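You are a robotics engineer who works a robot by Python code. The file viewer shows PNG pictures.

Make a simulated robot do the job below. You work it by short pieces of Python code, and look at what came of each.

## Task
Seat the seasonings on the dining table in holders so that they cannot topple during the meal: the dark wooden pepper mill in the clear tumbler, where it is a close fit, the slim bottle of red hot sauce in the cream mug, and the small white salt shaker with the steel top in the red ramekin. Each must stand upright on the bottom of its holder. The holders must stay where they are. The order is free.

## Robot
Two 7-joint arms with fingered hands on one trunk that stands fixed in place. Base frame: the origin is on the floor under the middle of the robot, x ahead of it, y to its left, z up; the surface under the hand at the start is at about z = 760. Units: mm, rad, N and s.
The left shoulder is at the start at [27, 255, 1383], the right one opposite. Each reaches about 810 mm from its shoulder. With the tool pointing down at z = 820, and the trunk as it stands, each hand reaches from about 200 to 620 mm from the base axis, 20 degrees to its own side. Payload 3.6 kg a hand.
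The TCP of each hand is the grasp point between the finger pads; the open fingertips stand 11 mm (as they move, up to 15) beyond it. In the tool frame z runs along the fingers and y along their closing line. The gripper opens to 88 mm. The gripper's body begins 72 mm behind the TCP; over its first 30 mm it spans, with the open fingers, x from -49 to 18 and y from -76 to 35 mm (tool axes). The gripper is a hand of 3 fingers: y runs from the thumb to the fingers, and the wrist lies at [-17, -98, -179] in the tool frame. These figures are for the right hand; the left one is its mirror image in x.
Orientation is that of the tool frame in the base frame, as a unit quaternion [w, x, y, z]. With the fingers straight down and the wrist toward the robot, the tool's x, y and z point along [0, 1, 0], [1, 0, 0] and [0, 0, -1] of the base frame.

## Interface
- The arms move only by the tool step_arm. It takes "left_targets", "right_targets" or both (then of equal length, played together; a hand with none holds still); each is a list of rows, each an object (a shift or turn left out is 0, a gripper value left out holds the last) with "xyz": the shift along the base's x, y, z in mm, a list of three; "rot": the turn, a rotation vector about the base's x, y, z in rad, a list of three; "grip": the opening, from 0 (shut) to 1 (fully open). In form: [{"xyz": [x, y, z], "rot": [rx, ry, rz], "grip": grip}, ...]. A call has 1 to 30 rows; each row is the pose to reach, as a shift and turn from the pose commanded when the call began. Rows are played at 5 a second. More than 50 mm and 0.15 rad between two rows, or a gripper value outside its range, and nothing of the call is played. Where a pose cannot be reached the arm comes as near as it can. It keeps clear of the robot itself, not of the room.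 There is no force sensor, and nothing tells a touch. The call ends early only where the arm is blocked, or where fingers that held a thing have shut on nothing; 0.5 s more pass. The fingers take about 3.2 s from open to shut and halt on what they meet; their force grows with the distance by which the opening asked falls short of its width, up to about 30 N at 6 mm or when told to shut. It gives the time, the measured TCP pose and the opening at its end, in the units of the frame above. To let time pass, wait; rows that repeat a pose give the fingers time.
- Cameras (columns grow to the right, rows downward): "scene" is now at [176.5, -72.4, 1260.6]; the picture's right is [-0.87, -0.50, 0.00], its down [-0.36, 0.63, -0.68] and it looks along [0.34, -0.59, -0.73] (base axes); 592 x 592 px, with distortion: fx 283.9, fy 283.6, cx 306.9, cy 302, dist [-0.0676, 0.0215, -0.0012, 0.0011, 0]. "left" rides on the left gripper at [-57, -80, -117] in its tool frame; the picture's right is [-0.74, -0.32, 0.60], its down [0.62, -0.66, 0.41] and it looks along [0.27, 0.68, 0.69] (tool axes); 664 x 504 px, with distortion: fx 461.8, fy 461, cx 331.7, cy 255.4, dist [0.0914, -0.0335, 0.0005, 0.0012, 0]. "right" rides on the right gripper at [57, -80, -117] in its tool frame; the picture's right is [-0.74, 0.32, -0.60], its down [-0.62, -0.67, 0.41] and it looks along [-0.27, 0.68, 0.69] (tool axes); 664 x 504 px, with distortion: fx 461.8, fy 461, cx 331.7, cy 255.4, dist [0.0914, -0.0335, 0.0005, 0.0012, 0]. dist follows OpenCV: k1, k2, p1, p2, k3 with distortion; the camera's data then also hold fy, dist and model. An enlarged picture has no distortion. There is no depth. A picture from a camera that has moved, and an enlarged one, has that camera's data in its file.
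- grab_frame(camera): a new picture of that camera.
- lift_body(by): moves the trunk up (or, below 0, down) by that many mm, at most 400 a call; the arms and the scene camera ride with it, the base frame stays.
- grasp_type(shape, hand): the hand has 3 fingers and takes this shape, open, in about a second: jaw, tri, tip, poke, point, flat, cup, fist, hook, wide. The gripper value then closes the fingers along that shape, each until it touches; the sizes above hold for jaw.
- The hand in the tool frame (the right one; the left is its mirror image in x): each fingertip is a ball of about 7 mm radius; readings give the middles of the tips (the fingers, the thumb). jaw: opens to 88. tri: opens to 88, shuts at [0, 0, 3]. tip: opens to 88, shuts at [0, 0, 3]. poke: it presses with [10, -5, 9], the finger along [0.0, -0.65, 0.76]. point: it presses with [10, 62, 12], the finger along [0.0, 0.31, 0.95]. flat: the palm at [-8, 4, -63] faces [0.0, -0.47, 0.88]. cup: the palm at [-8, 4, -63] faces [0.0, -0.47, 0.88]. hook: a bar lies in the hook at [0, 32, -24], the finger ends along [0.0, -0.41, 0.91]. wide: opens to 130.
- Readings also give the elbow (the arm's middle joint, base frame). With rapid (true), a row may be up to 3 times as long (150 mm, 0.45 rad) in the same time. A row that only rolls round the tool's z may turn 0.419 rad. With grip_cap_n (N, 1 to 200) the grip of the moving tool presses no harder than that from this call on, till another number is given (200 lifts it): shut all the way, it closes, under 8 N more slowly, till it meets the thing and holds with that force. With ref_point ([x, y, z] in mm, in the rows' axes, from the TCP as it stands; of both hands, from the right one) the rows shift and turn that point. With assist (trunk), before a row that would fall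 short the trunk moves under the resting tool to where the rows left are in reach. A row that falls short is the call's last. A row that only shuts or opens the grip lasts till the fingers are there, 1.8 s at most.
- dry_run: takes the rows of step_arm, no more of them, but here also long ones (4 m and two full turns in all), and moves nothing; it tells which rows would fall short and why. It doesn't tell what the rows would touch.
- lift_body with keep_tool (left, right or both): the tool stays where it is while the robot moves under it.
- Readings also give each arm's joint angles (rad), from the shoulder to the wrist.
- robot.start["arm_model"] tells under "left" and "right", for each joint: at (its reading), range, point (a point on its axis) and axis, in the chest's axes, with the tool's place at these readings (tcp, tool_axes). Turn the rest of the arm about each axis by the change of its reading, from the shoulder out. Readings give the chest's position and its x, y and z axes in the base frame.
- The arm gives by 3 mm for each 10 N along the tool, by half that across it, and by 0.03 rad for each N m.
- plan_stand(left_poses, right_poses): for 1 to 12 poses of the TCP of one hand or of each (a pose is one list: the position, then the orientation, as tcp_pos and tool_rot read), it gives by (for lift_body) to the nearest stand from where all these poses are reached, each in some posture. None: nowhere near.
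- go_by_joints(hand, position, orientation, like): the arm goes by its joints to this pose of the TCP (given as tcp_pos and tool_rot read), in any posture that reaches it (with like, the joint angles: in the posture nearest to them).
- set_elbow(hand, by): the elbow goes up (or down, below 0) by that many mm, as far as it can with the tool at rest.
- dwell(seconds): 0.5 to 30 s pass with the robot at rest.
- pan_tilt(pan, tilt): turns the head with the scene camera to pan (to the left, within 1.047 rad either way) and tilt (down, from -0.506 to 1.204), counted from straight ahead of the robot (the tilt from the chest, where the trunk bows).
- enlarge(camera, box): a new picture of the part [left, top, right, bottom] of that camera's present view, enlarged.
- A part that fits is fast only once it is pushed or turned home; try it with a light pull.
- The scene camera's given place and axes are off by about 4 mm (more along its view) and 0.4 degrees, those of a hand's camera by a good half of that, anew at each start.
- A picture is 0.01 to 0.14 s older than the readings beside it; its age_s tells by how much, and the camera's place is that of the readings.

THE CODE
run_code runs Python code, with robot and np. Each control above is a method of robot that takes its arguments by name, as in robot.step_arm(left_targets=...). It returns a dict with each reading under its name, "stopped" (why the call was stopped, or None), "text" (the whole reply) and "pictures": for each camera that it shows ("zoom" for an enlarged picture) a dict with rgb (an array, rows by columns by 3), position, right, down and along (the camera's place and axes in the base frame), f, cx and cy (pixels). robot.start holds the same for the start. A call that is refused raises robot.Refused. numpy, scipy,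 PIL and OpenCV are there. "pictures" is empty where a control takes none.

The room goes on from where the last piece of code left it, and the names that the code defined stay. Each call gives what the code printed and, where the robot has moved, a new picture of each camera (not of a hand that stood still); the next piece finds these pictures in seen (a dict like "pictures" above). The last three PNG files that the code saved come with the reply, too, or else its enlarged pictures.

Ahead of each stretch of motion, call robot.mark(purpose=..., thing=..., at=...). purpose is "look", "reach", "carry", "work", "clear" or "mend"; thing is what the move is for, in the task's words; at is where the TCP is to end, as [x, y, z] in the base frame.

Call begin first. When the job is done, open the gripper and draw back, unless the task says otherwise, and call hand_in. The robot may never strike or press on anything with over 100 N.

Request:
begin()

```text
The code runs in /workdir/runs/start0.
clock: 0.0
left_tcp_pos: [343.7, -65.0, 1044.6]
left_tool_rot: [0.0, 0.707, 0.707, 0.0]
left_finger_gap: 87.7
left_shape: jaw
left_fingertips: [[-10.3, 51.7, 2.9], [8.9, 50.8, 2.8], [-0.3, -50.8, 0.7]]
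left_joint angles: [0.391, -0.099, -1.087, 1.869, -0.295, -1.817, 0.995]
left_elbow: [152.1, 198.2, 1101.2]
right_tcp_pos: [335.7, -463.7, 1064.0]
right_tool_rot: [0.0, 0.707, 0.707, 0.0]
right_finger_gap: 87.8
right_shape: jaw
right_fingertips: [[10.1, 51.3, 3.2], [-10.2, 51.3, 2.9], [0.5, -50.9, 0.9]]
right_joint angles: [-0.686, 1.042, 0.508, 2.155, 0.897, -0.96, 0.335]
right_elbow: [-48.6, -531.3, 1255.0]
trunk travel left (down, up): [-525.0, 233.0]
chest position: [10.1, -2.5, 1382.1]
chest axes: [[0.9998, 0.0, -0.0189], [0.0, 1.0, 0.0016], [0.0189, -0.0016, 0.9998]]
head pan, tilt: [-1.051, 0.819]
at 0 s; pictures: scene, right, left
```

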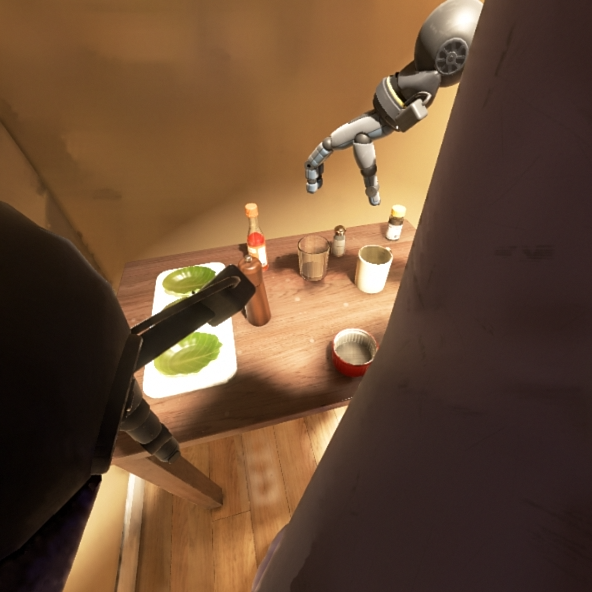

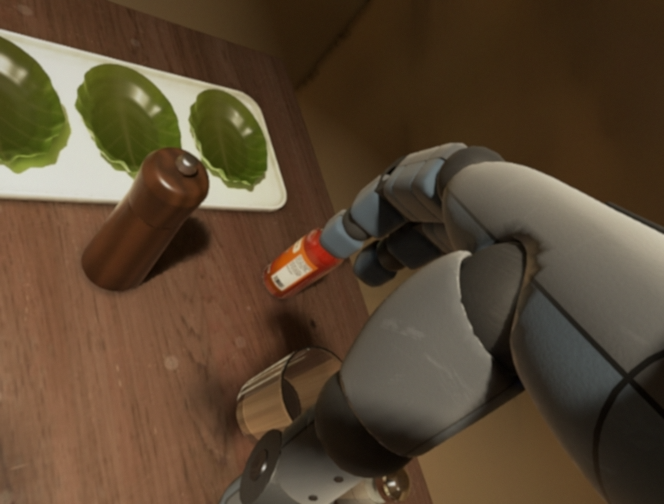

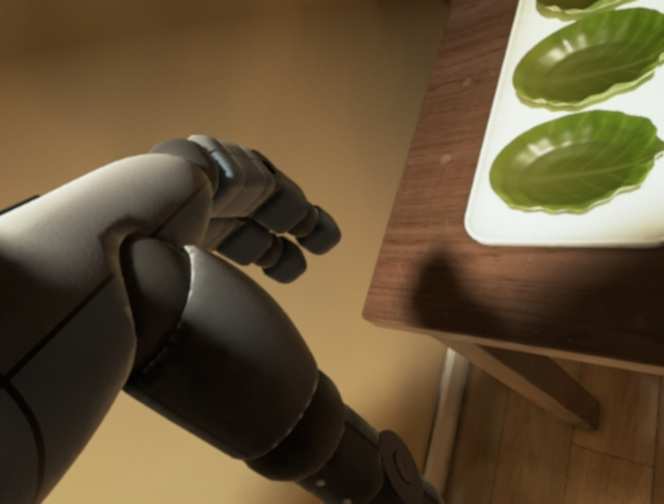

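```python
import json
from PIL import Image
s=robot.start
for k,v in s.items():
    if k not in('pictures','text'): print(k,v)
for c,p in s['pictures'].items():
    print(c,{k:v for k,v in p.items() if k!='rgb'})
z=robot.enlarge(camera='scene',box=[220,185,430,395])
print({k:v for k,v in z['pictures']['zoom'].items() if k!='rgb'}, z['pictures']['zoom']['rgb'].shape)
print(z['text'])
```

```text
stopped None
clock 0.0
left_tcp_pos [343.7, -65.0, 1044.6]
left_tool_rot [0.0, 0.707, 0.707, 0.0]
left_finger_gap 87.7
left_shape jaw
left_fingertips [[-10.3, 51.7, 2.9], [8.9, 50.8, 2.8], [-0.3, -50.8, 0.7]]
left_joint angles [0.391, -0.099, -1.087, 1.869, -0.295, -1.817, 0.995]
left_elbow [152.1, 198.2, 1101.2]
right_tcp_pos [335.7, -463.7, 1064.0]
right_tool_rot [0.0, 0.707, 0.707, 0.0]
right_finger_gap 87.8
right_shape jaw
right_fingertips [[10.1, 51.3, 3.2], [-10.2, 51.3, 2.9], [0.5, -50.9, 0.9]]
right_joint angles [-0.686, 1.042, 0.508, 2.155, 0.897, -0.96, 0.335]
right_elbow [-48.6, -531.3, 1255.0]
trunk travel left (down, up) [-525.0, 233.0]
chest position [10.1, -2.5, 1382.1]
chest axes [[0.9998, 0.0, -0.0189], [0.0, 1.0, 0.0016], [0.0189, -0.0016, 0.9998]]
head pan, tilt [-1.051, 0.819]
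arm_model {'left': {'at': [0.39148, -0.09896, -1.08821, 1.86942, -0.29496, -1.81619, 0.99501], 'range': [[-1.15192, 2.96706], [-0.40143, 2.56563], [-2.56563, 2.56563], [0.03491, 2.51327], [-2.86234, 2.86234], [-2.00713, 2.00713], [-3.00197, 3.00197]], 'point': [[18.0, 188.8, 0.5], [18.0, 256.8, 0.4], [53.7, 247.4, -85.6], [148.4, 199.8, -278.8], [186.9, 114.6, -254.4], [239.0, -44.5, -152.8], [272.9, -44.6, -196.1]], 'axis': [[0.0, -1.0, 0.0016], [0.9238, 0.0006, 0.3829], [-0.381, 0.1002, 0.9191], [-0.8358, -0.4623, -0.2961], [-0.2657, 0.8126, -0.5187], [-0.6601, -0.5455, -0.5165], [-0.6171, 0.0016, 0.7869]], 'slides': [False, False, False, False, False, False, False], 'tcp': [340.2, -61.7, -329.8], 'tool_axes': [[0.0, 1.0, -0.002], [0.9998, 0.0, 0.0192], [0.0192, -0.002, -0.9998]]}, 'right': {'at': [-0.68679, 1.04249, 0.50876, 2.15478, 0.8971, -0.96028, 0.33563], 'range': [[-1.15192, 2.96706], [-0.40143, 2.56563], [-2.56563, 2.56563], [0.03491, 2.51327], [-2.86234, 2.86234], [-2.00713, 2.00713], [-3.00197, 3.00197]], 'point': [[18.0, -184.4, 1.1], [18.0, -252.4, 1.2], [-11.8, -333.3, -35.2], [-54.0, -529.3, -126.8], [42.0, -529.2, -137.5], [230.4, -476.1, -132.6], [264.4, -476.2, -175.9]], 'axis': [[0.0, -1.0, 0.0016], [-0.7742, 0.001, 0.6329], [-0.3191, -0.8643, -0.3889], [0.1002, -0.4388, 0.893], [0.9622, 0.2713, 0.0253], [0.2605, -0.9433, 0.2058], [0.6169, -0.0013, -0.787]], 'slides': [False, False, False, False, False, False, False], 'tcp': [331.6, -459.7, -309.7], 'tool_axes': [[-0.0014, 1.0, -0.0028], [0.9998, 0.0015, 0.019], [0.019, -0.0028, -0.9998]]}}
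scene {'position': array([ 176.5,  -72.4, 1260.6]), 'right': array([-8.674e-01, -4.976e-01,  4.000e-04]), 'down': array([-0.3645,  0.6348, -0.6814]), 'along': array([ 0.3387, -0.5912, -0.7319]), 'f': 283.9, 'cx': 306.9, 'cy': 302.0, 'fy': 283.6, 'dist': array([-0.0676,  0.0215, -0.0012,  0.0011,  0.    ]), 'model': 'radial', 'age_s': 0.046}
right {'position': array([ 255.8, -406.2, 1181.1]), 'right': array([ 0.32  , -0.7348,  0.598 ]), 'down': array([-0.6645, -0.6241, -0.4111]), 'along': array([ 0.6753, -0.2658, -0.6879]), 'f': 461.8, 'cx': 331.7, 'cy': 255.4, 'fy': 461.0, 'dist': array([ 0.0914, -0.0335,  0.0005,  0.0012,  0.    ]), 'model': 'radial', 'age_s': 0.036}
left {'position': array([ 264.3, -122.4, 1160.4]), 'right': array([-0.3204, -0.7331, -0.5999]), 'down': array([-0.6643,  0.6253, -0.4095]), 'along': array([ 0.6753,  0.2673, -0.6874]), 'f': 461.8, 'cx': 331.7, 'cy': 255.4, 'fy': 461.0, 'dist': array([ 0.0914, -0.0335,  0.0005,  0.0012,  0.    ]), 'model': 'radial', 'age_s': 0.041}
{'position': array([ 176.5,  -72.4, 1260.6]), 'right': array([-8.674e-01, -4.976e-01,  4.000e-04]), 'down': array([-0.3645,  0.6348, -0.6814]), 'along': array([ 0.3387, -0.5912, -0.7319]), 'f': 784.0, 'cx': 244.8, 'cy': 329.7, 'age_s': 0.046} (592, 592, 3)
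2.76 times; it has an f, cx and cy of its own
at 0 s; pictures: 002_zoom.png
```

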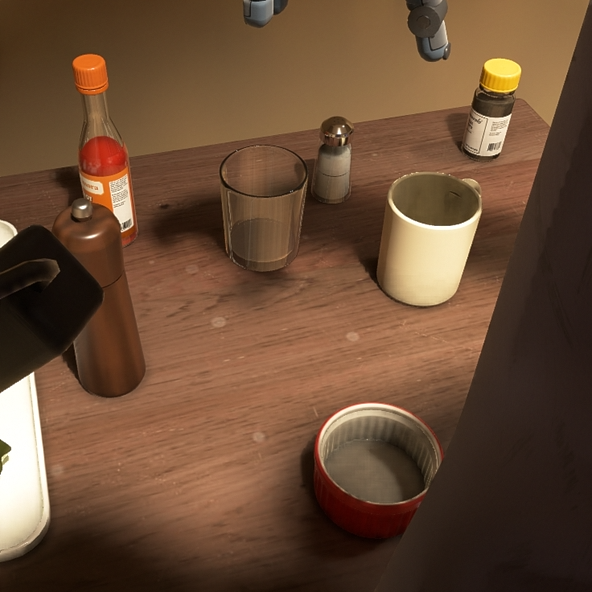

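```python
import cv2
from scipy.spatial.transform import Rotation as Rot
from scipy.optimize import least_squares
Z={}
def zoom(name,cam,box):
    r=robot.enlarge(camera=cam,box=box); p=r['pictures']['zoom']; Z[name]=p
    Image.fromarray(p['rgb']).save(name+'.png'); print(name,p['rgb'].shape,p['f'],p['cx'],p['cy']); return p
def ray(p,u,v):
    if 'dist' in p:
        K=np.array([[p['f'],0,p['cx']],[0,p['fy'],p['cy']],[0,0,1]])
        x,y=cv2.undistortPoints(np.array([[[u,v]]],float),K,np.array(p['dist'])).ravel()
    else: x,y=(u-p['cx'])/p['f'],(v-p['cy'])/p['f']
    d=x*p['right']+y*p['down']+p['along']; return d/np.linalg.norm(d)
def onz(p,u,v,z):
    d=ray(p,u,v); return p['position']+d*(z-p['position'][2])/d[2]
def proj(p,P):
    P=np.atleast_2d(P)-p['position']; x=P@p['right']/(P@p['along']); y=P@p['down']/(P@p['along'])
    if 'dist' in p:
        k1,k2,p1,p2,k3=p['dist']; r2=x*x+y*y; k=1+k1*r2+k2*r2**2+k3*r2**3
        x,y=x*k+2*p1*x*y+p2*(r2+2*x*x), y*k+p1*(r2+2*y*y)+2*p2*x*y
    return np.c_[p['f']*x+p['cx'],p.get('fy',p['f'])*y+p['cy']]
def tri(*obs):
    A=np.zeros((3,3));b=np.zeros(3)
    for p,u,v in obs:
        d=ray(p,u,v);M=np.eye(3)-np.outer(d,d);A+=M;b+=M@p['position']
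    X=np.linalg.solve(A,b)
    return X,[float(np.linalg.norm(np.cross(X-p['position'],ray(p,u,v)))) for p,u,v in obs]
zoom('s_tumb','scene',[280,215,360,295])
zoom('s_mill','scene',[213,248,297,332])
zoom('s_bott','scene',[215,195,295,275])
```

```text
s_tumb (592, 592, 3) 2084.5 199.2 643.5
s_mill (592, 592, 3) 1977.6 660.7 380.2
s_bott (592, 592, 3) 2057.3 677.6 787.9
at 0 s; pictures: s_tumb.png, s_mill.png, s_bott.png
```

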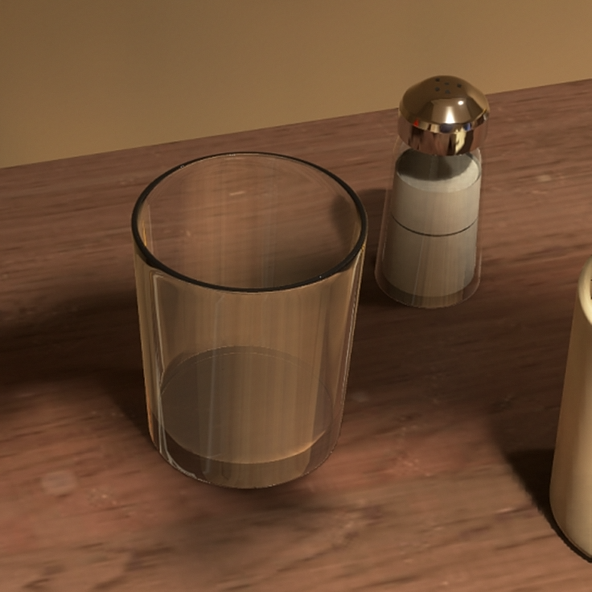

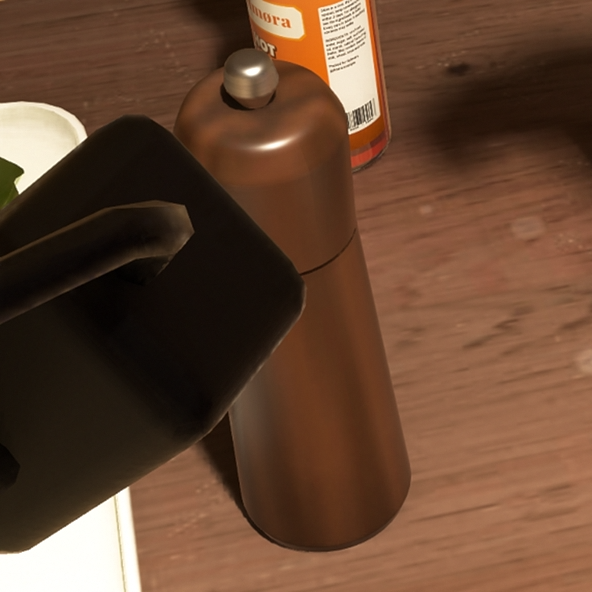

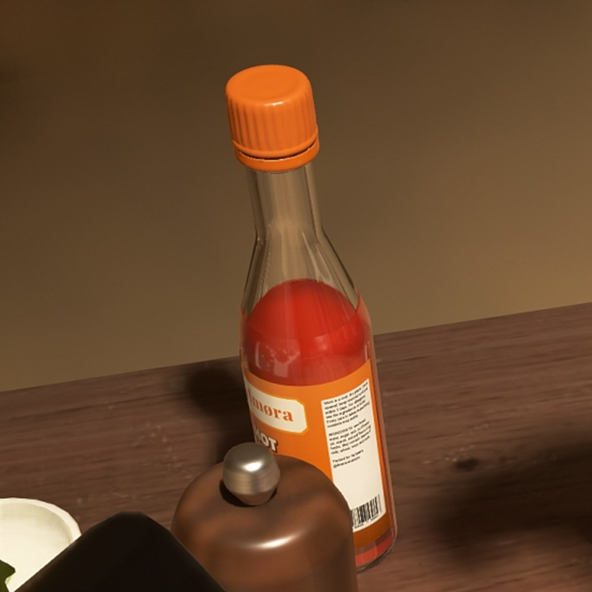

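```python
zoom('s_mug','scene',[335,225,415,305])
zoom('s_ram','scene',[315,315,395,395])
zoom('r_mill','right',[50,130,270,300])
```

```text
s_mug (592, 592, 3) 2068.5 -205.0 568.6
s_ram (592, 592, 3) 2064.0 -58.0 -94.5
r_mill (504, 664, 3) 1376.0 832.1 371.6
at 0 s; pictures: s_mug.png, s_ram.png, r_mill.png
```

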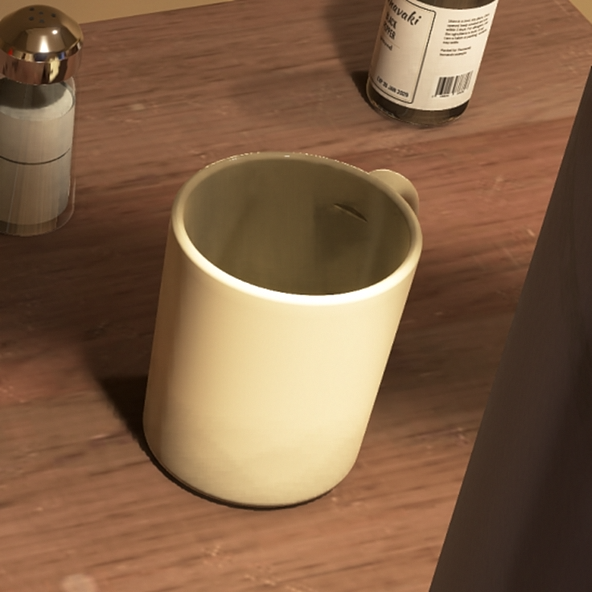

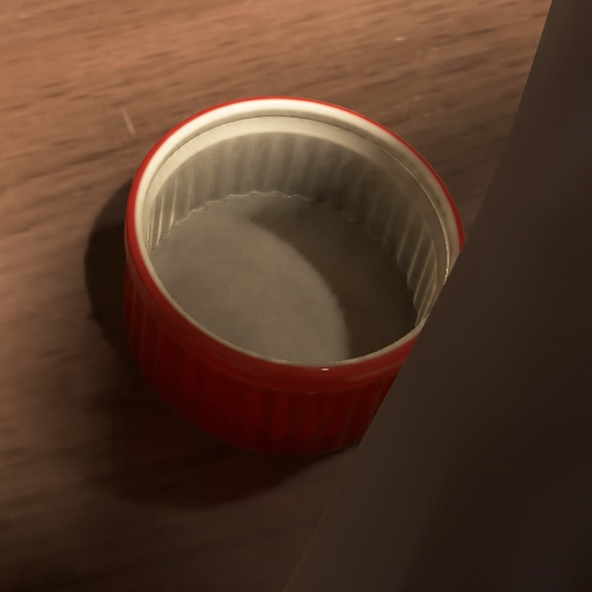

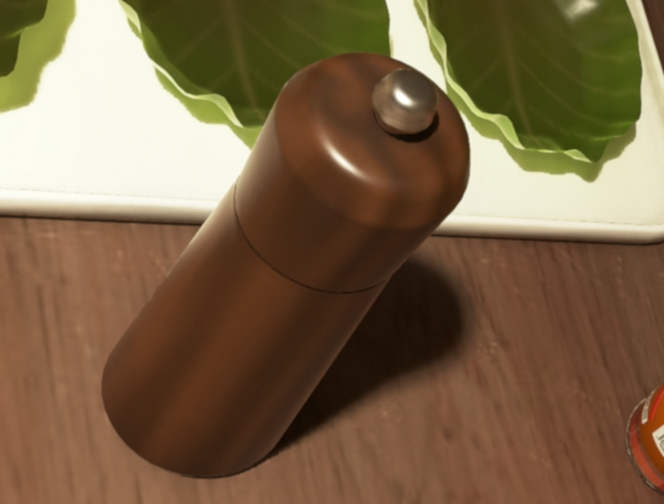

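```python
zoom('r_bott','right',[240,190,400,310])
zoom('r_tumb','right',[210,330,440,504])
zoom('s_all','scene',[90,150,440,500])
```

```text
r_bott (504, 664, 3) 1921.9 380.3 274.5
r_tumb (504, 664, 3) 1344.0 351.4 -209.8
s_all (592, 592, 3) 455.7 369.1 255.1
at 0 s; pictures: r_bott.png, r_tumb.png, s_all.png
```

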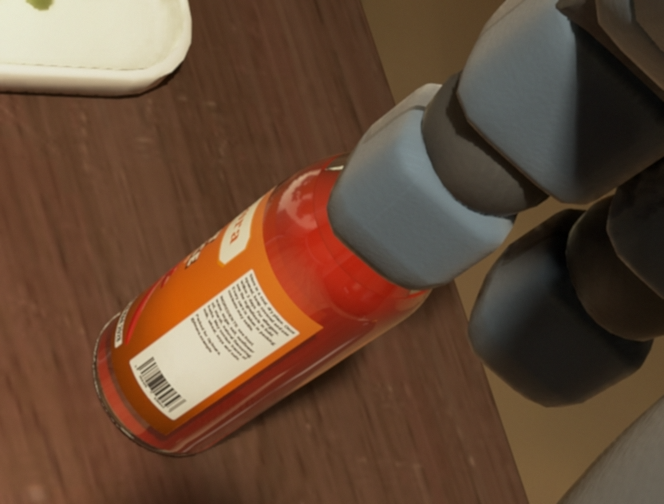

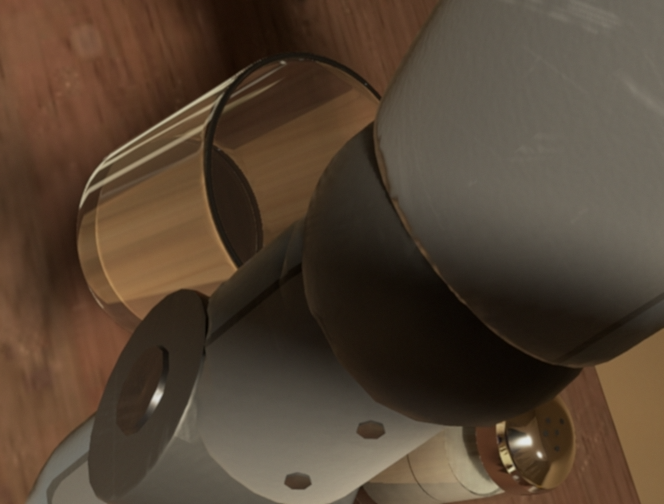

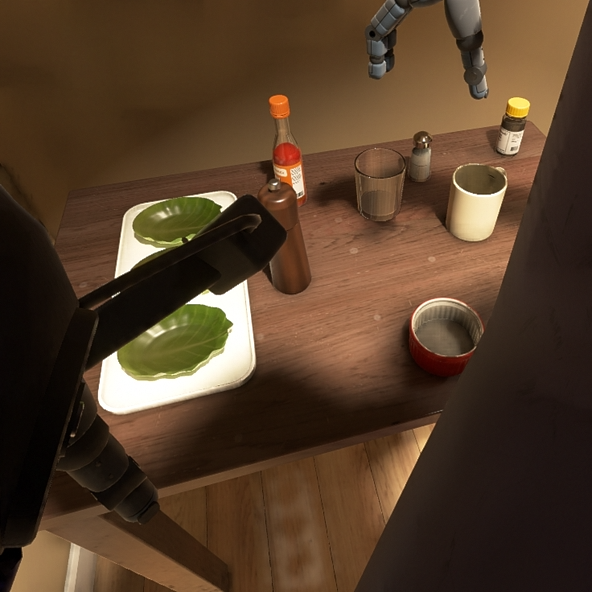

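```python
S0=s['pictures']['scene'];R0=s['pictures']['right'];L0=s['pictures']['left']
print('knob',tri((Z['s_mill'],250,76),(Z['r_mill'],405,101)))
print('salt top',tri((Z['s_tumb'],446,86),(Z['r_tumb'],555,433)))
print('spot',tri((Z['s_tumb'],58,482),(Z['r_tumb'],86,41)))
print('label corner tl',tri((Z['s_bott'],321,402),(Z['r_bott'],253,269)))
print('label corner tr',tri((Z['s_bott'],369,379),(Z['r_bott'],299,335)))
def fitc(p,pts,z):
    Q=np.array([onz(p,u,v,z)[:2] for u,v in pts])
    r=least_squares(lambda c:np.linalg.norm(Q-c[:2],axis=1)-c[2],[*Q.mean(0),30])
    return np.round(r.x,1),round(float(np.abs(r.fun).max()),2)
for z in(755,760,765):
  print(z,'mill s',fitc(Z['s_mill'],[(245,513),(270,540),(320,551),(370,539),(400,512),(410,485)],z),'r',fitc(Z['r_mill'],[(102,390),(112,425),(150,462),(205,477),(250,466)],z))
  print('bott s',fitc(Z['s_bott'],[(360,570),(380,560),(392,546),(396,532)],z),'r',fitc(Z['r_bott'],[(100,330),(93,370),(110,418),(150,450),(190,456)],z))
  print('tumb base',fitc(Z['s_tumb'],[(152,440),(175,468),(210,484),(245,488),(290,481),(322,464),(336,442)],z))
  print('salt base',fitc(Z['s_tumb'],[(376,275),(390,297),(425,308),(460,303),(481,282)],z))
  print('mug base',fitc(Z['s_mug'],[(145,436),(165,472),(210,497),(260,506),(315,497),(350,470)],z))
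  print('ram base',fitc(Z['s_ram'],[(135,355),(170,408),(220,440),(290,455),(350,447)],z))
  print('spice base',fitc(Z['s_mug'],[(367,90),(385,116),(420,128),(450,124),(466,110)],z))
trim=[(132,222),(150,183),(190,160),(240,152),(300,160),(345,183),(368,228),(350,265),(310,285),(255,292),(195,283),(150,260)]
mrim=[(172,215),(195,174),(240,155),(290,153),(340,162),(400,200),(422,245),(400,282),(360,299),(310,303),(250,291),(200,262)]
rrim=[(125,225),(140,165),(190,117),(270,97),(350,111),(420,157),(460,220),(400,358),(330,378),(260,369),(190,334),(140,275)]
for z in (835,845,855,865): print(z,'tumb',fitc(Z['s_tumb'],trim,z),'mug',fitc(Z['s_mug'],mrim,z))
for z in (795,805,815): print(z,'ram',fitc(Z['s_ram'],rrim,z))
for u,v in [(70,188),(533,122),(30,535),(440,410),(100,410),(255,380),(240,192)]: print(onz(Z['s_all'],u,v,760).round())
```

```text
knob (array([ 478.04206131, -379.460563  ,  931.72554342]), [0.05350688766166163, 0.05350688766153495])
salt top (array([ 428.23361987, -692.39831797,  844.86583463]), [0.456849890080273, 0.4568498900802699])
spot (array([ 489.44048388, -519.34414246,  760.03259434]), [0.7059363300864907, 0.7059363300863699])
label corner tl (array([ 565.11085129, -507.66635059,  839.02120728]), [0.2625914111297098, 0.26259141112965956])
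label corner tr (array([ 558.1486918 , -526.04821273,  839.2511555 ]), [0.49011764768615296, 0.49011764768620886])
755 mill s (array([ 483.2, -383.9,   27.9]), 0.3) r (array([ 482.8, -379.1,   27.9]), 0.07)
bott s (array([ 587.1, -529.6,   22.1]), 0.12) r (array([ 586.2, -525.3,   23.4]), 0.24)
tumb base (array([ 451. , -584.9,   35. ]), 0.4)
salt base (array([ 430.9, -698.9,   20.8]), 0.23)
mug base (array([ 303.6, -619.1,   37.7]), 0.66)
ram base (array([ 249.4, -389.8,   42.6]), 0.29)
spice base (array([ 317.3, -847.8,   20.8]), 0.53)
760 mill s (array([ 480.1, -380.8,   27.7]), 0.3) r (array([ 480.1, -379.4,   27.6]), 0.07)
bott s (array([ 583. , -525.1,   21.9]), 0.12) r (array([ 582.3, -523.9,   23.1]), 0.24)
tumb base (array([ 448.3, -579.8,   34.6]), 0.39)
salt base (array([ 428.4, -692.7,   20.6]), 0.22)
mug base (array([ 302.4, -613.7,   37.3]), 0.65)
ram base (array([ 248.7, -386.7,   42.1]), 0.29)
spice base (array([ 315.9, -840.1,   20.6]), 0.52)
765 mill s (array([ 477.1, -377.8,   27.4]), 0.29) r (array([ 477.5, -379.7,   27.2]), 0.07)
bott s (array([ 579. , -520.5,   21.7]), 0.12) r (array([ 578.5, -522.5,   22.8]), 0.23)
tumb base (array([ 445.6, -574.7,   34.3]), 0.39)
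salt base (array([ 425.8, -686.5,   20.4]), 0.22)
mug base (array([ 301.1, -608.3,   37. ]), 0.65)
ram base (array([ 247.9, -383.5,   41.7]), 0.29)
spice base (array([ 314.5, -832.5,   20.4]), 0.52)
835 tumb (array([ 457.4, -597.7,   40.8]), 1.06) mug (array([ 306.6, -634.8,   40.6]), 1.07)
845 tumb (array([ 450.8, -585.3,   39.8]), 1.03) mug (array([ 303.6, -621.6,   39.7]), 1.05)
855 tumb (array([ 444.2, -573. ,   38.9]), 1.01) mug (array([ 300.5, -608.4,   38.7]), 1.02)
865 tumb (array([ 437.6, -560.6,   37.9]), 0.98) mug (array([ 297.4, -595.2,   37.8]), 1.0)
795 ram (array([ 250.7, -392.4,   45. ]), 0.5)
805 ram (array([ 249.1, -385.5,   44. ]), 0.49)
815 ram (array([ 247.5, -378.7,   43. ]), 0.48)
[ 938. -356.  760.]
[ 302. -970.  760.]
[507.   1. 760.]
[ 218. -308.  760.]
[ 554. -115.  760.]
[ 425. -232.  760.]
[ 675. -495.  760.]
at 0 s; pictures: none, as the robot has not moved
```

```python
def prof(p,c,pts):
    out=[]
    for u,v in pts:
        d=ray(p,u,v);o=p['position'];t=(np.array(c)-o[:2])@d[:2]/(d[:2]@d[:2]);X=o+t*d
        n=np.array([d[1],-d[0]])/np.linalg.norm(d[:2])
        out.append((round(float(X[2]),1),round(float((X[:2]-c)@n),1)))
    return out
mill=np.array([479.5,-379.8]);bott=np.array([582.,-523.8]);tumb=np.array([447.8,-579.]);salt=np.array([428.1,-692.]);mug=np.array([302.2,-613.]);ram=np.array([248.9,-386.])
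print('mill s',prof(Z['s_mill'],mill,[(410,475),(385,340),(357,230),(352,180),(348,125),(175,125),(230,415),(223,75),(278,75)]))
print('mill r',prof(Z['r_mill'],mill,[(110,357),(170,270),(237,182),(260,135),(283,92),(275,450),(330,365),(387,281),(420,242),(457,198)]))
print('bott',prof(Z['s_bott'],bott,[(225,95),(311,85),(234,153),(319,143),(246,172),(311,167),(255,235),(323,228),(240,325),(367,310),(396,530),(268,85)]))
print('salt',prof(Z['s_tumb'],salt,[(446,86),(400,105),(490,110),(397,128),(487,135),(391,160),(481,165),(376,270),(481,280)]))
for z in(765,770,775): print('tumb floor',z,fitc(Z['s_tumb'],[(160,400),(180,365),(245,346),(300,360),(328,425),(300,452),(245,464),(195,453),(168,432)],z))
print('tumb inner rim',fitc(Z['s_tumb'],[(138,222),(155,186),(192,163),(240,155),(298,163),(341,186),(361,228),(346,261),(308,280),(255,287),(197,278),(155,256)],850))
for z in(762,766,770): print('ram floor',z,fitc(Z['s_ram'],[(155,247),(180,218),(220,198),(270,192),(320,203),(370,233),(402,275),(415,315)],z))
for z in (935,945,955): print('cap top',z,fitc(Z['s_bott'],[(226,92),(240,72),(270,65),(298,70),(310,86),(295,100),(268,106),(240,103)],z))
def Rz(yaw): # fingers down; tool y at azimuth yaw
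    c,s_=np.cos(yaw),np.sin(yaw); return Rot.from_matrix(np.array([[-s_,c,0],[c,s_,0],[0,0,-1]]).T)
def quat(R): q=R.as_quat(); return [float(q[3]),*map(float,q[:3])]
for yaw in (0,-20,-40):
    q=quat(Rz(np.radians(yaw)))
    P=[[*salt,830],[*salt,950],[*ram,836],[*ram,950],[*mill,900],[*mill,1020],[*tumb,1020],[*tumb,905],[*bott,935],[*bott,1050],[*mug,1050],[*mug,940]]
    print(yaw,robot.plan_stand(right_poses=[[*map(float,p),*q] for p in P])['text'])
```

```text
mill s [(760.4, 27.7), (824.8, 26.0), (871.1, 22.6), (890.1, 23.3), (910.0, 24.5), (919.3, -21.1), (804.5, -24.6), (932.5, -6.0), (929.7, 8.1)]
mill r [(760.2, -27.8), (820.0, -25.4), (871.1, -22.2), (892.7, -23.1), (911.3, -23.6), (761.6, 28.1), (820.7, 24.3), (870.0, 21.7), (891.9, 21.8), (914.6, 22.0)]
bott [(940.9, -13.0), (941.3, 13.5), (921.2, -13.3), (921.5, 13.5), (914.1, -10.6), (913.4, 9.9), (891.3, -11.2), (891.0, 11.0), (858.3, -21.2), (858.3, 21.8), (761.2, 22.0), (942.6, 0.5)]
salt [(845.4, -0.4), (836.3, -16.4), (837.0, 16.4), (826.5, -16.8), (826.4, 16.4), (812.6, -18.1), (813.3, 15.4), (761.7, -20.5), (761.1, 20.6)]
tumb floor 765 (array([ 450.5, -584.7,   32.3]), 0.96)
tumb floor 770 (array([ 447.7, -579.5,   32. ]), 0.95)
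tumb floor 775 (array([ 445. , -574.4,   31.6]), 0.94)
tumb inner rim (array([ 447.7, -579.5,   37.1]), 1.2)
ram floor 762 (array([ 250.1, -389.4,   38.1]), 0.27)
ram floor 766 (array([ 249.6, -386.9,   37.7]), 0.27)
ram floor 770 (array([ 249. , -384.3,   37.4]), 0.27)
cap top 935 (array([ 591.2, -534.6,   13.2]), 0.25)
cap top 945 (array([ 578.4, -520.4,   12.8]), 0.24)
cap top 955 (array([ 565.7, -506.2,   12.4]), 0.24)
0 by: None
-20 by: None
-40 by: None
at 0 s; pictures: scene
```

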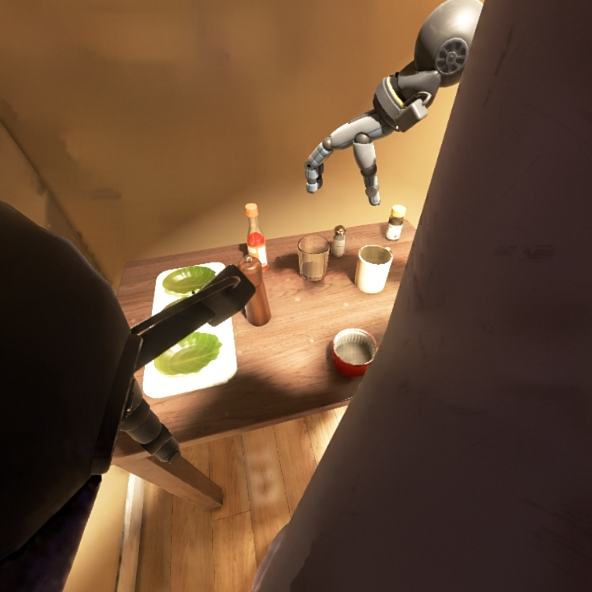

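```python
names=['salt','salt^','ram','ram^','mill','mill^','tumb^','tumb','bott','bott^','mug^','mug']
P=[[*salt,822],[*salt,950],[*ram,830],[*ram,900],[*mill,895],[*mill,1010],[*tumb,1010],[*tumb,905],[*bott,930],[*bott,1000],[*mug,1045],[*mug,940]]
for n,p in zip(names,P):
    o=[]
    for yaw in (20,0,-15,-30,-45,-60):
        r=robot.plan_stand(right_poses=[[*map(float,p),*quat(Rz(np.radians(yaw)))]])
        o.append(r.get('by'))
    print(n,o)
print(r)
```

```text
salt [-400.0, -400.0, -400.0, -300.0, -300.0, -300.0]
salt^ [-300.0, -300.0, -300.0, -300.0, -200.0, -200.0]
ram [0.0, 0.0, 0.0, 0.0, 0.0, 0.0]
ram^ [0.0, 0.0, 0.0, 0.0, 0.0, 0.0]
mill [-100.0, -100.0, 0.0, 0.0, -100.0, -100.0]
mill^ [0.0, 0.0, 0.0, 0.0, 0.0, 0.0]
tumb^ [-200.0, -100.0, -100.0, 0.0, 0.0, 0.0]
tumb [-300.0, -200.0, -100.0, -100.0, -100.0, -100.0]
bott [-400.0, -300.0, -300.0, -300.0, -300.0, -300.0]
bott^ [-300.0, -300.0, -300.0, -200.0, -200.0, -300.0]
mug^ [0.0, 0.0, 0.0, 0.0, 0.0, 0.0]
mug [-100.0, -100.0, 0.0, 0.0, 0.0, 0.0]
{'stopped': None, 'text': 'by: 0.0', 'by': 0.0, 'pictures': {}}
at 0 s; pictures: scene
```

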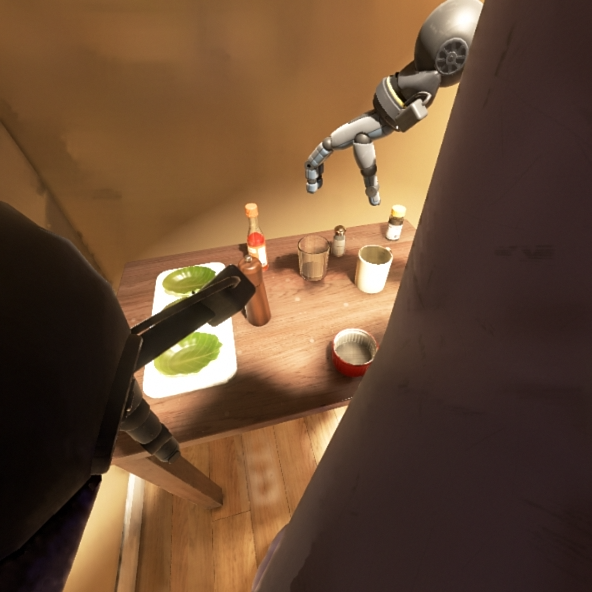

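```python
AM=s['arm_model']['right']
pt=np.array(AM['point']);ax=np.array(AM['axis']);ax/=np.linalg.norm(ax,axis=1)[:,None];at=np.array(AM['at']);rng=np.array(AM['range'])
def fk(q,cp,cR):
    R=np.eye(3);t=np.zeros(3);J=[]
    for i in range(7):
        J.append(cp+cR@(R@pt[i]+t))
        Ri=Rot.from_rotvec(ax[i]*(q[i]-at[i])).as_matrix(); t=R@(pt[i]-Ri@pt[i])+t; R=R@Ri
    return cp+cR@(R@np.array(AM['tcp'])+t), cR@R@np.array(AM['tool_axes']).T, np.array(J)
cp0=np.array(s['chest position']);cR0=np.array(s['chest axes']).T
p_,R_,J=fk(at,cp0,cR0);print(p_,R_.round(3),J.round())
print(np.linalg.norm(pt[3]-pt[1]),np.linalg.norm(pt[5]-pt[3]))
for e in (0.035,0.3,0.6,1.0,2.51):
    q=at.copy();q[3]=e;J=fk(q,cp0,cR0)[2];print(e,np.linalg.norm(J[5]-J[1]))
p0=np.array(s['right_tcp_pos'])
for n,p in zip(names,P):
    yaw=-45 if 'salt' in n else -25
    r=robot.dry_run(right_targets=[{'xyz':list(map(float,np.array(p)-p0)),'rot':[0,0,float(np.radians(yaw))]}])
    w=np.array(p)+Rz(np.radians(yaw)).apply([-17,-98,-179])
    print(n,round(np.linalg.norm(w-[28,-255,1383])),r['text'])
```

```text
[ 335.78035 -461.70448 1065.45918] [[-0.001  1.     0.   ]
 [ 1.     0.001 -0.001]
 [-0.001  0.    -1.   ]] [[  28. -187. 1383.]
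 [  28. -255. 1383.]
 [  -2. -336. 1347.]
 [ -46. -532. 1255.]
 [  49. -531. 1243.]
 [ 238. -478. 1244.]
 [ 271. -478. 1200.]]
313.43517671123004 289.3911539767586
0.035 600.9128426363327
0.3 601.979766627243
0.6 590.4787418030469
1.0 554.6391328321262
2.51 242.89759046009013
salt 626 right hand would fall short: row 1 (row 1: the arm is stretched; short by 27.0 mm and 0.07 rad; the last pose is in reach with the trunk moved by -150.0 mm; with assist the robot looks for a place from which the rows are in reach)
right fingertips at the last pose, as now bent (base frame): [[470.0, -719.0, 820.0], [456.0, -733.0, 821.0], [391.0, -654.0, 823.0]]
salt^ 557 every row is in reach
right fingertips at the last pose, as now bent (base frame): [[470.0, -719.0, 948.0], [456.0, -733.0, 949.0], [391.0, -654.0, 951.0]]
ram 408 every row is in reach
right fingertips at the last pose, as now bent (base frame): [[298.0, -397.0, 828.0], [290.0, -415.0, 829.0], [202.0, -363.0, 831.0]]
ram^ 345 every row is in reach
right fingertips at the last pose, as now bent (base frame): [[298.0, -397.0, 898.0], [290.0, -415.0, 899.0], [202.0, -363.0, 901.0]]
mill 481 every row is in reach
right fingertips at the last pose, as now bent (base frame): [[529.0, -390.0, 893.0], [521.0, -409.0, 894.0], [432.0, -357.0, 896.0]]
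mill^ 417 every row is in reach
right fingertips at the last pose, as now bent (base frame): [[529.0, -390.0, 1008.0], [521.0, -409.0, 1009.0], [432.0, -357.0, 1011.0]]
tumb^ 481 every row is in reach
right fingertips at the last pose, as now bent (base frame): [[497.0, -590.0, 1008.0], [489.0, -608.0, 1009.0], [401.0, -556.0, 1011.0]]
tumb 532 every row is in reach
right fingertips at the last pose, as now bent (base frame): [[497.0, -590.0, 903.0], [489.0, -608.0, 904.0], [401.0, -556.0, 906.0]]
bott 586 every row is in reach
right fingertips at the last pose, as now bent (base frame): [[632.0, -534.0, 928.0], [623.0, -553.0, 929.0], [535.0, -501.0, 931.0]]
bott^ 557 every row is in reach
right fingertips at the last pose, as now bent (base frame): [[632.0, -534.0, 998.0], [623.0, -553.0, 999.0], [535.0, -501.0, 1001.0]]
mug^ 409 every row is in reach
right fingertips at the last pose, as now bent (base frame): [[352.0, -624.0, 1043.0], [343.0, -642.0, 1044.0], [255.0, -590.0, 1046.0]]
mug 460 every row is in reach
right fingertips at the last pose, as now bent (base frame): [[352.0, -624.0, 938.0], [343.0, -642.0, 939.0], [255.0, -590.0, 941.0]]
at 0 s; pictures: scene
```

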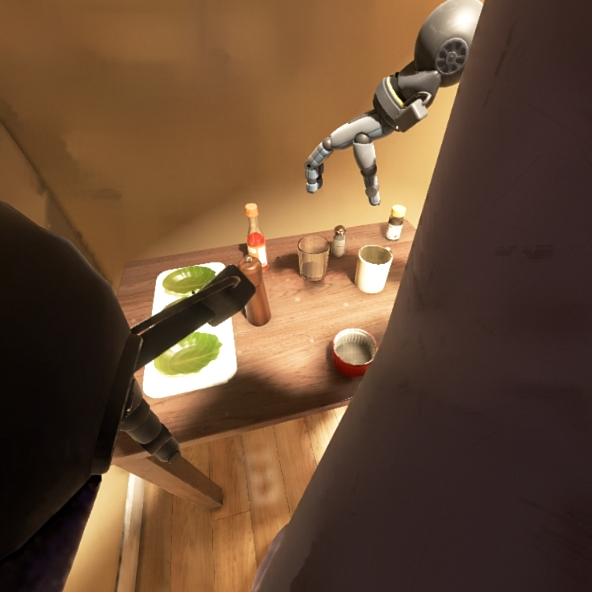

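```python
def show(r):
    for k in ('stopped','clock','right_tcp_pos','right_tool_rot','right_finger_gap','right_fingertips','right_joint angles','right_elbow','chest position','left_tcp_pos'): print(k,r.get(k))
robot.mark(purpose='reach',thing='small white salt shaker with the steel top',at=[428,-692,833])
r=robot.lift_body(by=-100);show(r);print(r['chest axes']);last=r
```

```text
stopped None
clock 1.8
right_tcp_pos [334.7, -463.8, 963.3]
right_tool_rot [-0.001, 0.707, 0.707, 0.0]
right_finger_gap 87.8
right_fingertips [[10.1, 51.3, 3.2], [-10.2, 51.3, 2.9], [0.5, -50.9, 0.9]]
right_joint angles [-0.572, 0.873, 0.548, 2.189, 0.894, -1.096, 0.19]
right_elbow [-49.0, -504.2, 1115.8]
chest position [21.5, -2.3, 1282.2]
left_tcp_pos [343.7, -64.5, 945.7]
[[0.9986, 0.0001, -0.0524], [0.0, 1.0, 0.0014], [0.0524, -0.0014, 0.9986]]
at 2 s; pictures: scene, right, left
```

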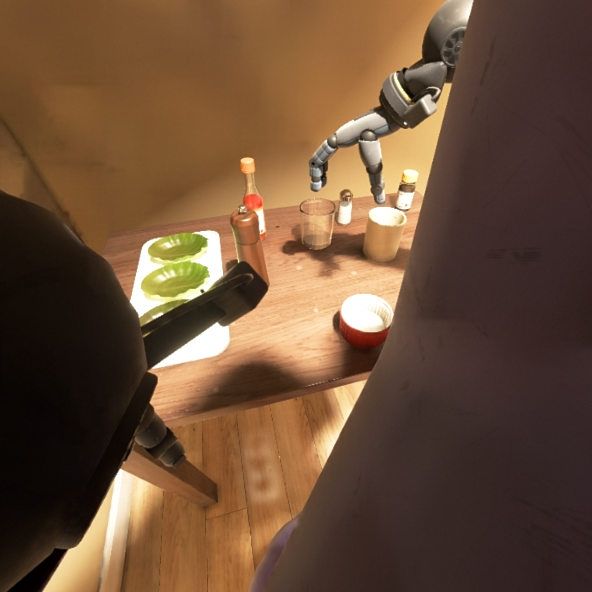

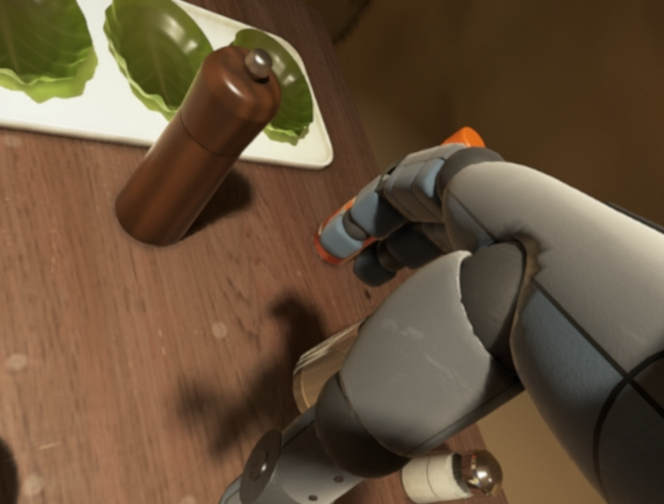

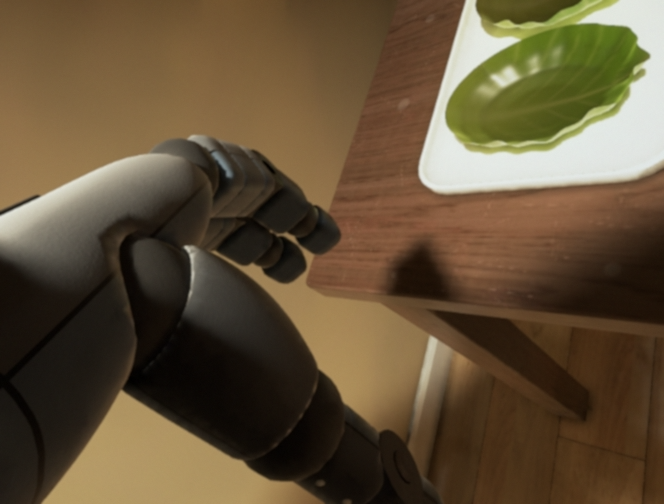

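```python
from scipy.interpolate import PchipInterpolator
def RQ(q): return Rot.from_quat([*q[1:],q[0]])
MOD={'mill':[(0,27.7),(111,22.2),(150,23.3),(172,7)],'bott':[(1,22),(98,21.5),(161,13.4),(182,13)],'salt':[(0,20.5),(65,16.5),(76,16.5),(85,3)],
'tumb':[(0,34.6),(10,32),(89.5,39.4)],'mug':[(0,37.3),(91,39)],'ram':[(0,42),(45,44)]}
POS={'mill':[*mill,760.5],'bott':[*bott,760.5],'salt':[*salt,760.5],'tumb':[*tumb,760.5],'mug':[*mug,760.5],'ram':[*ram,760.5]}
def overlay(p,name,pos=None):
    im=p['rgb'].copy();a=np.linspace(0,2*np.pi,36,endpoint=False)
    for k,c in (pos or POS).items():
        for h,rr in MOD[k]:
            X=np.c_[rr*np.cos(a),rr*np.sin(a),h+0*a]+c
            if ((X-p['position'])@p['along']).min()<20: continue
            for u,v in proj(p,X):
                if 0<=u<im.shape[1] and 0<=v<im.shape[0]: cv2.circle(im,(int(round(u)),int(round(v))),1,(0,255,255),-1)
    Image.fromarray(im).save(name+'.png')
cmd={'p':np.array(last['right_tcp_pos']),'R':Rz(0)}
def plan(wps,R1=None,g=None,speed=32,nmin=3,rot_by=1.0):
    W=np.array([cmd['p'],*wps],float);d=np.r_[0,np.cumsum(np.linalg.norm(np.diff(W,axis=0),axis=1)+1e-6)]
    f=PchipInterpolator(d,W);D=f(np.linspace(0,d[-1],400));L=np.r_[0,np.cumsum(np.linalg.norm(np.diff(D,axis=0),axis=1)+1e-9)]
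    R1=cmd['R'] if R1 is None else R1;rv=(R1*cmd['R'].inv()).as_rotvec()
    n=int(min(30,max(nmin,np.ceil(L[-1]/speed*1.35),np.ceil(np.linalg.norm(rv)/rot_by/0.125*1.35))))
    t=(np.arange(n)+.5)/n;v=np.minimum(1,np.minimum(t,1-t)/0.25);u=np.cumsum(v)/v.sum()
    rows=[]
    for x in u:
        p=np.array([np.interp(x*L[-1],L,D[:,i]) for i in range(3)])
        row={'xyz':[round(float(a),2) for a in p-cmd['p']],'rot':[round(float(a),4) for a in rv*min(1,x/rot_by)]}
        if g is not None:
            gg=g(x) if callable(g) else g
            if gg is not None: row['grip']=float(gg)
        rows.append(row)
    return rows,W[-1],R1
def go(wps,R1=None,g=None,speed=32,nmin=3,rot_by=1.0,**kw):
    global last
    rows,p1,R1=plan(wps,R1,g,speed,nmin,rot_by)
    d=robot.dry_run(right_targets=rows)
    if 'every row is in reach' not in d['text']: raise RuntimeError(d['text'])
    last=robot.step_arm(right_targets=rows,**kw);cmd['p']=p1;cmd['R']=R1
    show(last);print('cmd',p1,'rot err',(RQ(last['right_tool_rot'])*R1.inv()).as_rotvec().round(4))
    if last['stopped']: raise RuntimeError(last['text'])
    return last
overlay(zoom('a','scene',[215,145,430,360]),'a')
overlay(seen['right'],'b')
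rows,_,_=plan([[415,-660,925],[*salt,885],[*salt,833]],Rz(np.radians(-45)),0.72)
print(len(rows),robot.dry_run(right_targets=rows)['text'])
```

```text
a (592, 592, 3) 761.6 253.0 433.1
14 every row is in reach
right fingertips at the last pose, as now bent (base frame): [[471.0, -719.0, 832.0], [457.0, -733.0, 832.0], [392.0, -654.0, 834.0]]
at 2 s; pictures: scene, a.png, b.png
```

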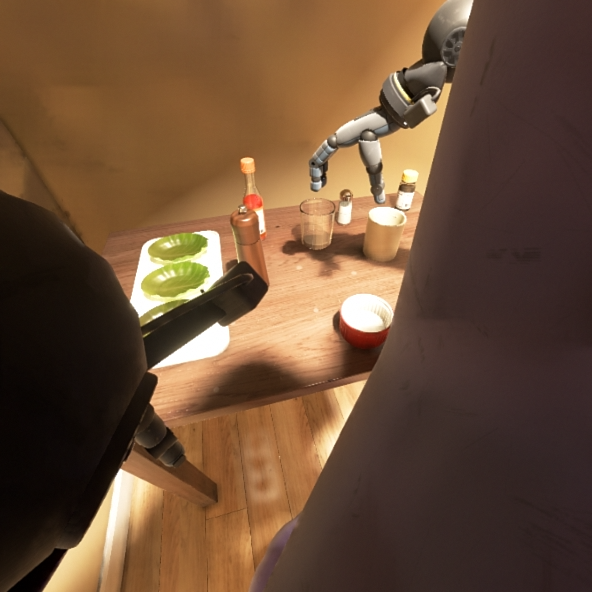

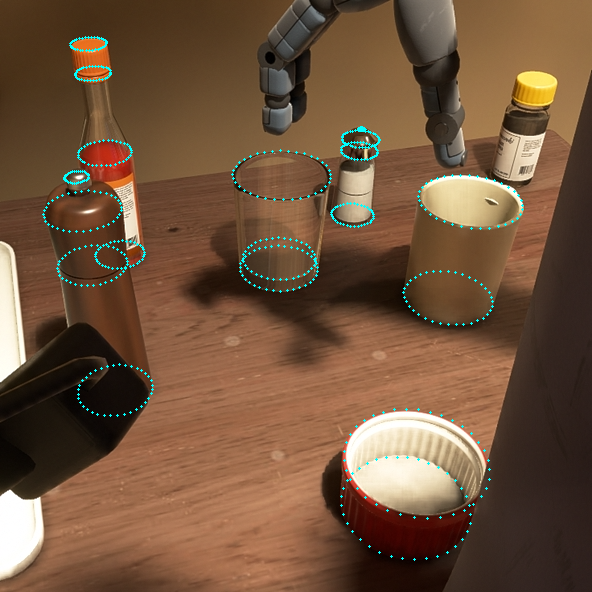

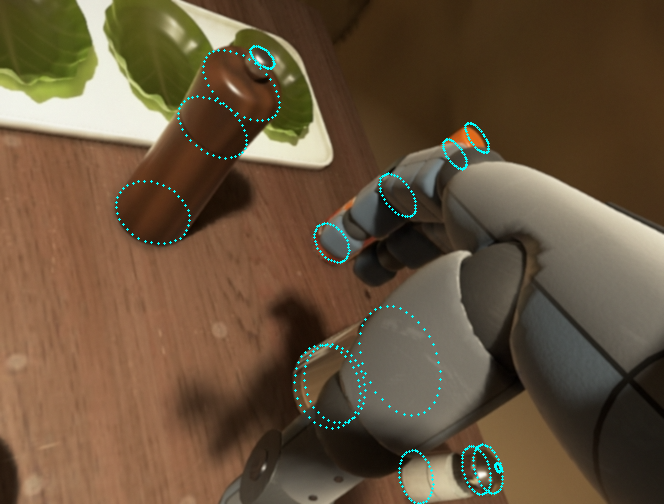

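```python
robot.mark(purpose='reach',thing='small white salt shaker with the steel top',at=[428,-692,833])
go([[412,-652,925],[*salt,872]],Rz(np.radians(-45)),0.72,rot_by=0.85)
print(last['pictures'].keys())
overlay(robot.grab_frame(camera='right')['pictures']['right'],'b')
overlay(zoom('a','scene',[295,135,395,235]),'a')
```

```text
stopped None
clock 4.6
right_tcp_pos [429.7, -690.8, 870.9]
right_tool_rot [0.0, 0.923, 0.386, 0.0]
right_finger_gap 62.7
right_fingertips [[9.7, 38.8, 4.4], [-10.7, 39.3, 4.6], [-0.2, -40.3, 1.6]]
right_joint angles [0.178, 0.873, 0.138, 1.133, 0.555, -0.913, 0.463]
right_elbow [94.6, -496.2, 1089.9]
chest position [23.1, -2.0, 1282.5]
left_tcp_pos [343.7, -63.9, 946.5]
cmd [ 428.1 -692.   872. ] rot err [0.     0.     0.0068]
dict_keys([])
a (592, 592, 3) 1617.0 74.1 975.1
at 5 s; pictures: scene, right, b.png, a.png
```

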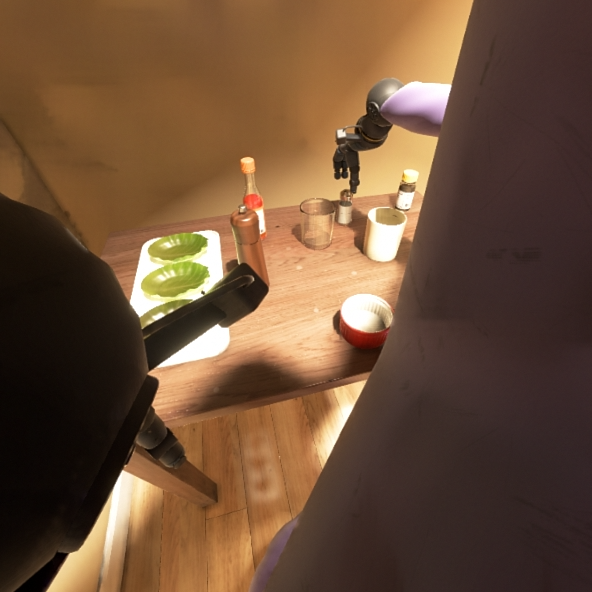

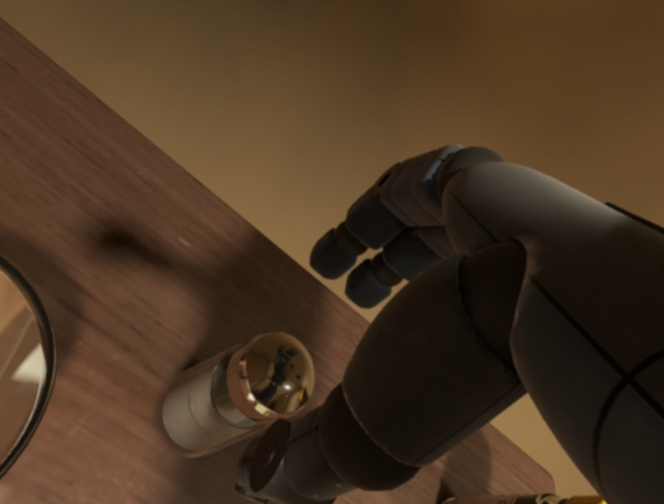

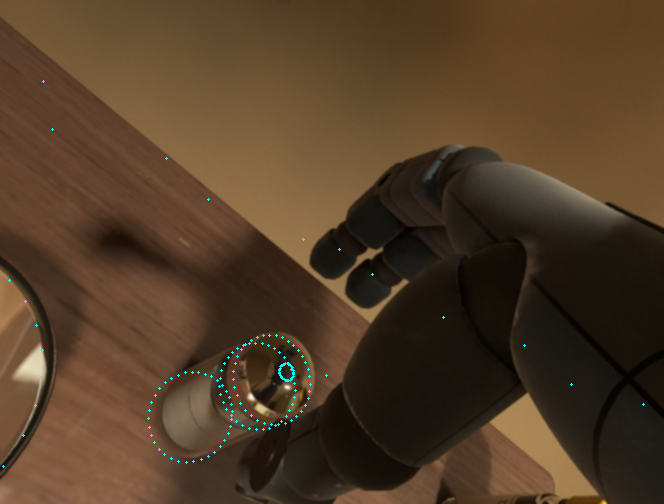

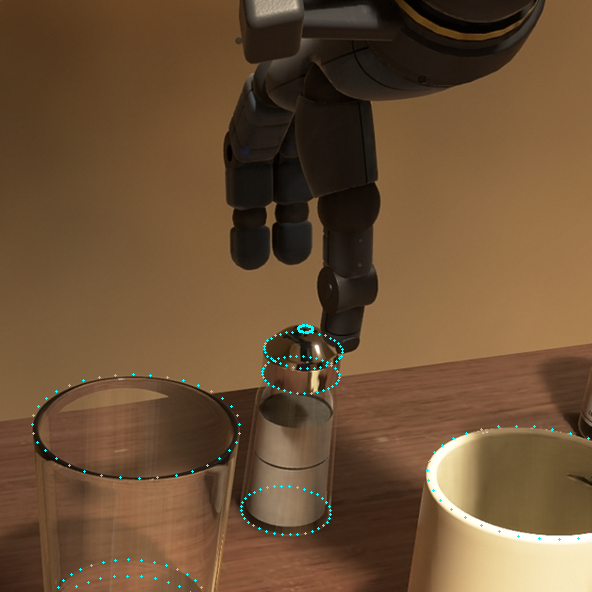

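```python
ps=Z['a'];pz=zoom('b','right',[130,220,450,504])
def tips(r): return RQ(r['right_tool_rot']).apply(r['right_fingertips'])+r['right_tcp_pos']
def drawtips(p,name):
    im=np.array(Image.open(name+'.png'))
    for T in tips(last):
        u,v=proj(p,T)[0];cv2.circle(im,(int(u),int(v)),int(7*p['f']/((T-p['position'])@p['along'])),(255,0,0),1)
    Image.fromarray(im).save(name+'.png')
overlay(pz,'b',{'salt':POS['salt']});drawtips(pz,'b');drawtips(ps,'a')
print(tri((seen['right'],290,369),(ps,305,328),(Z['s_tumb'],446,86),(Z['r_tumb'],555,433)))
```

```text
b (504, 664, 3) 835.9 405.6 64.1
(array([ 428.82516565, -693.88941967,  844.26913546]), [0.7181903129009733, 0.4146134328647567, 0.4536136788620837, 0.9428961401489317])
at 5 s; pictures: b.png, a.png
```

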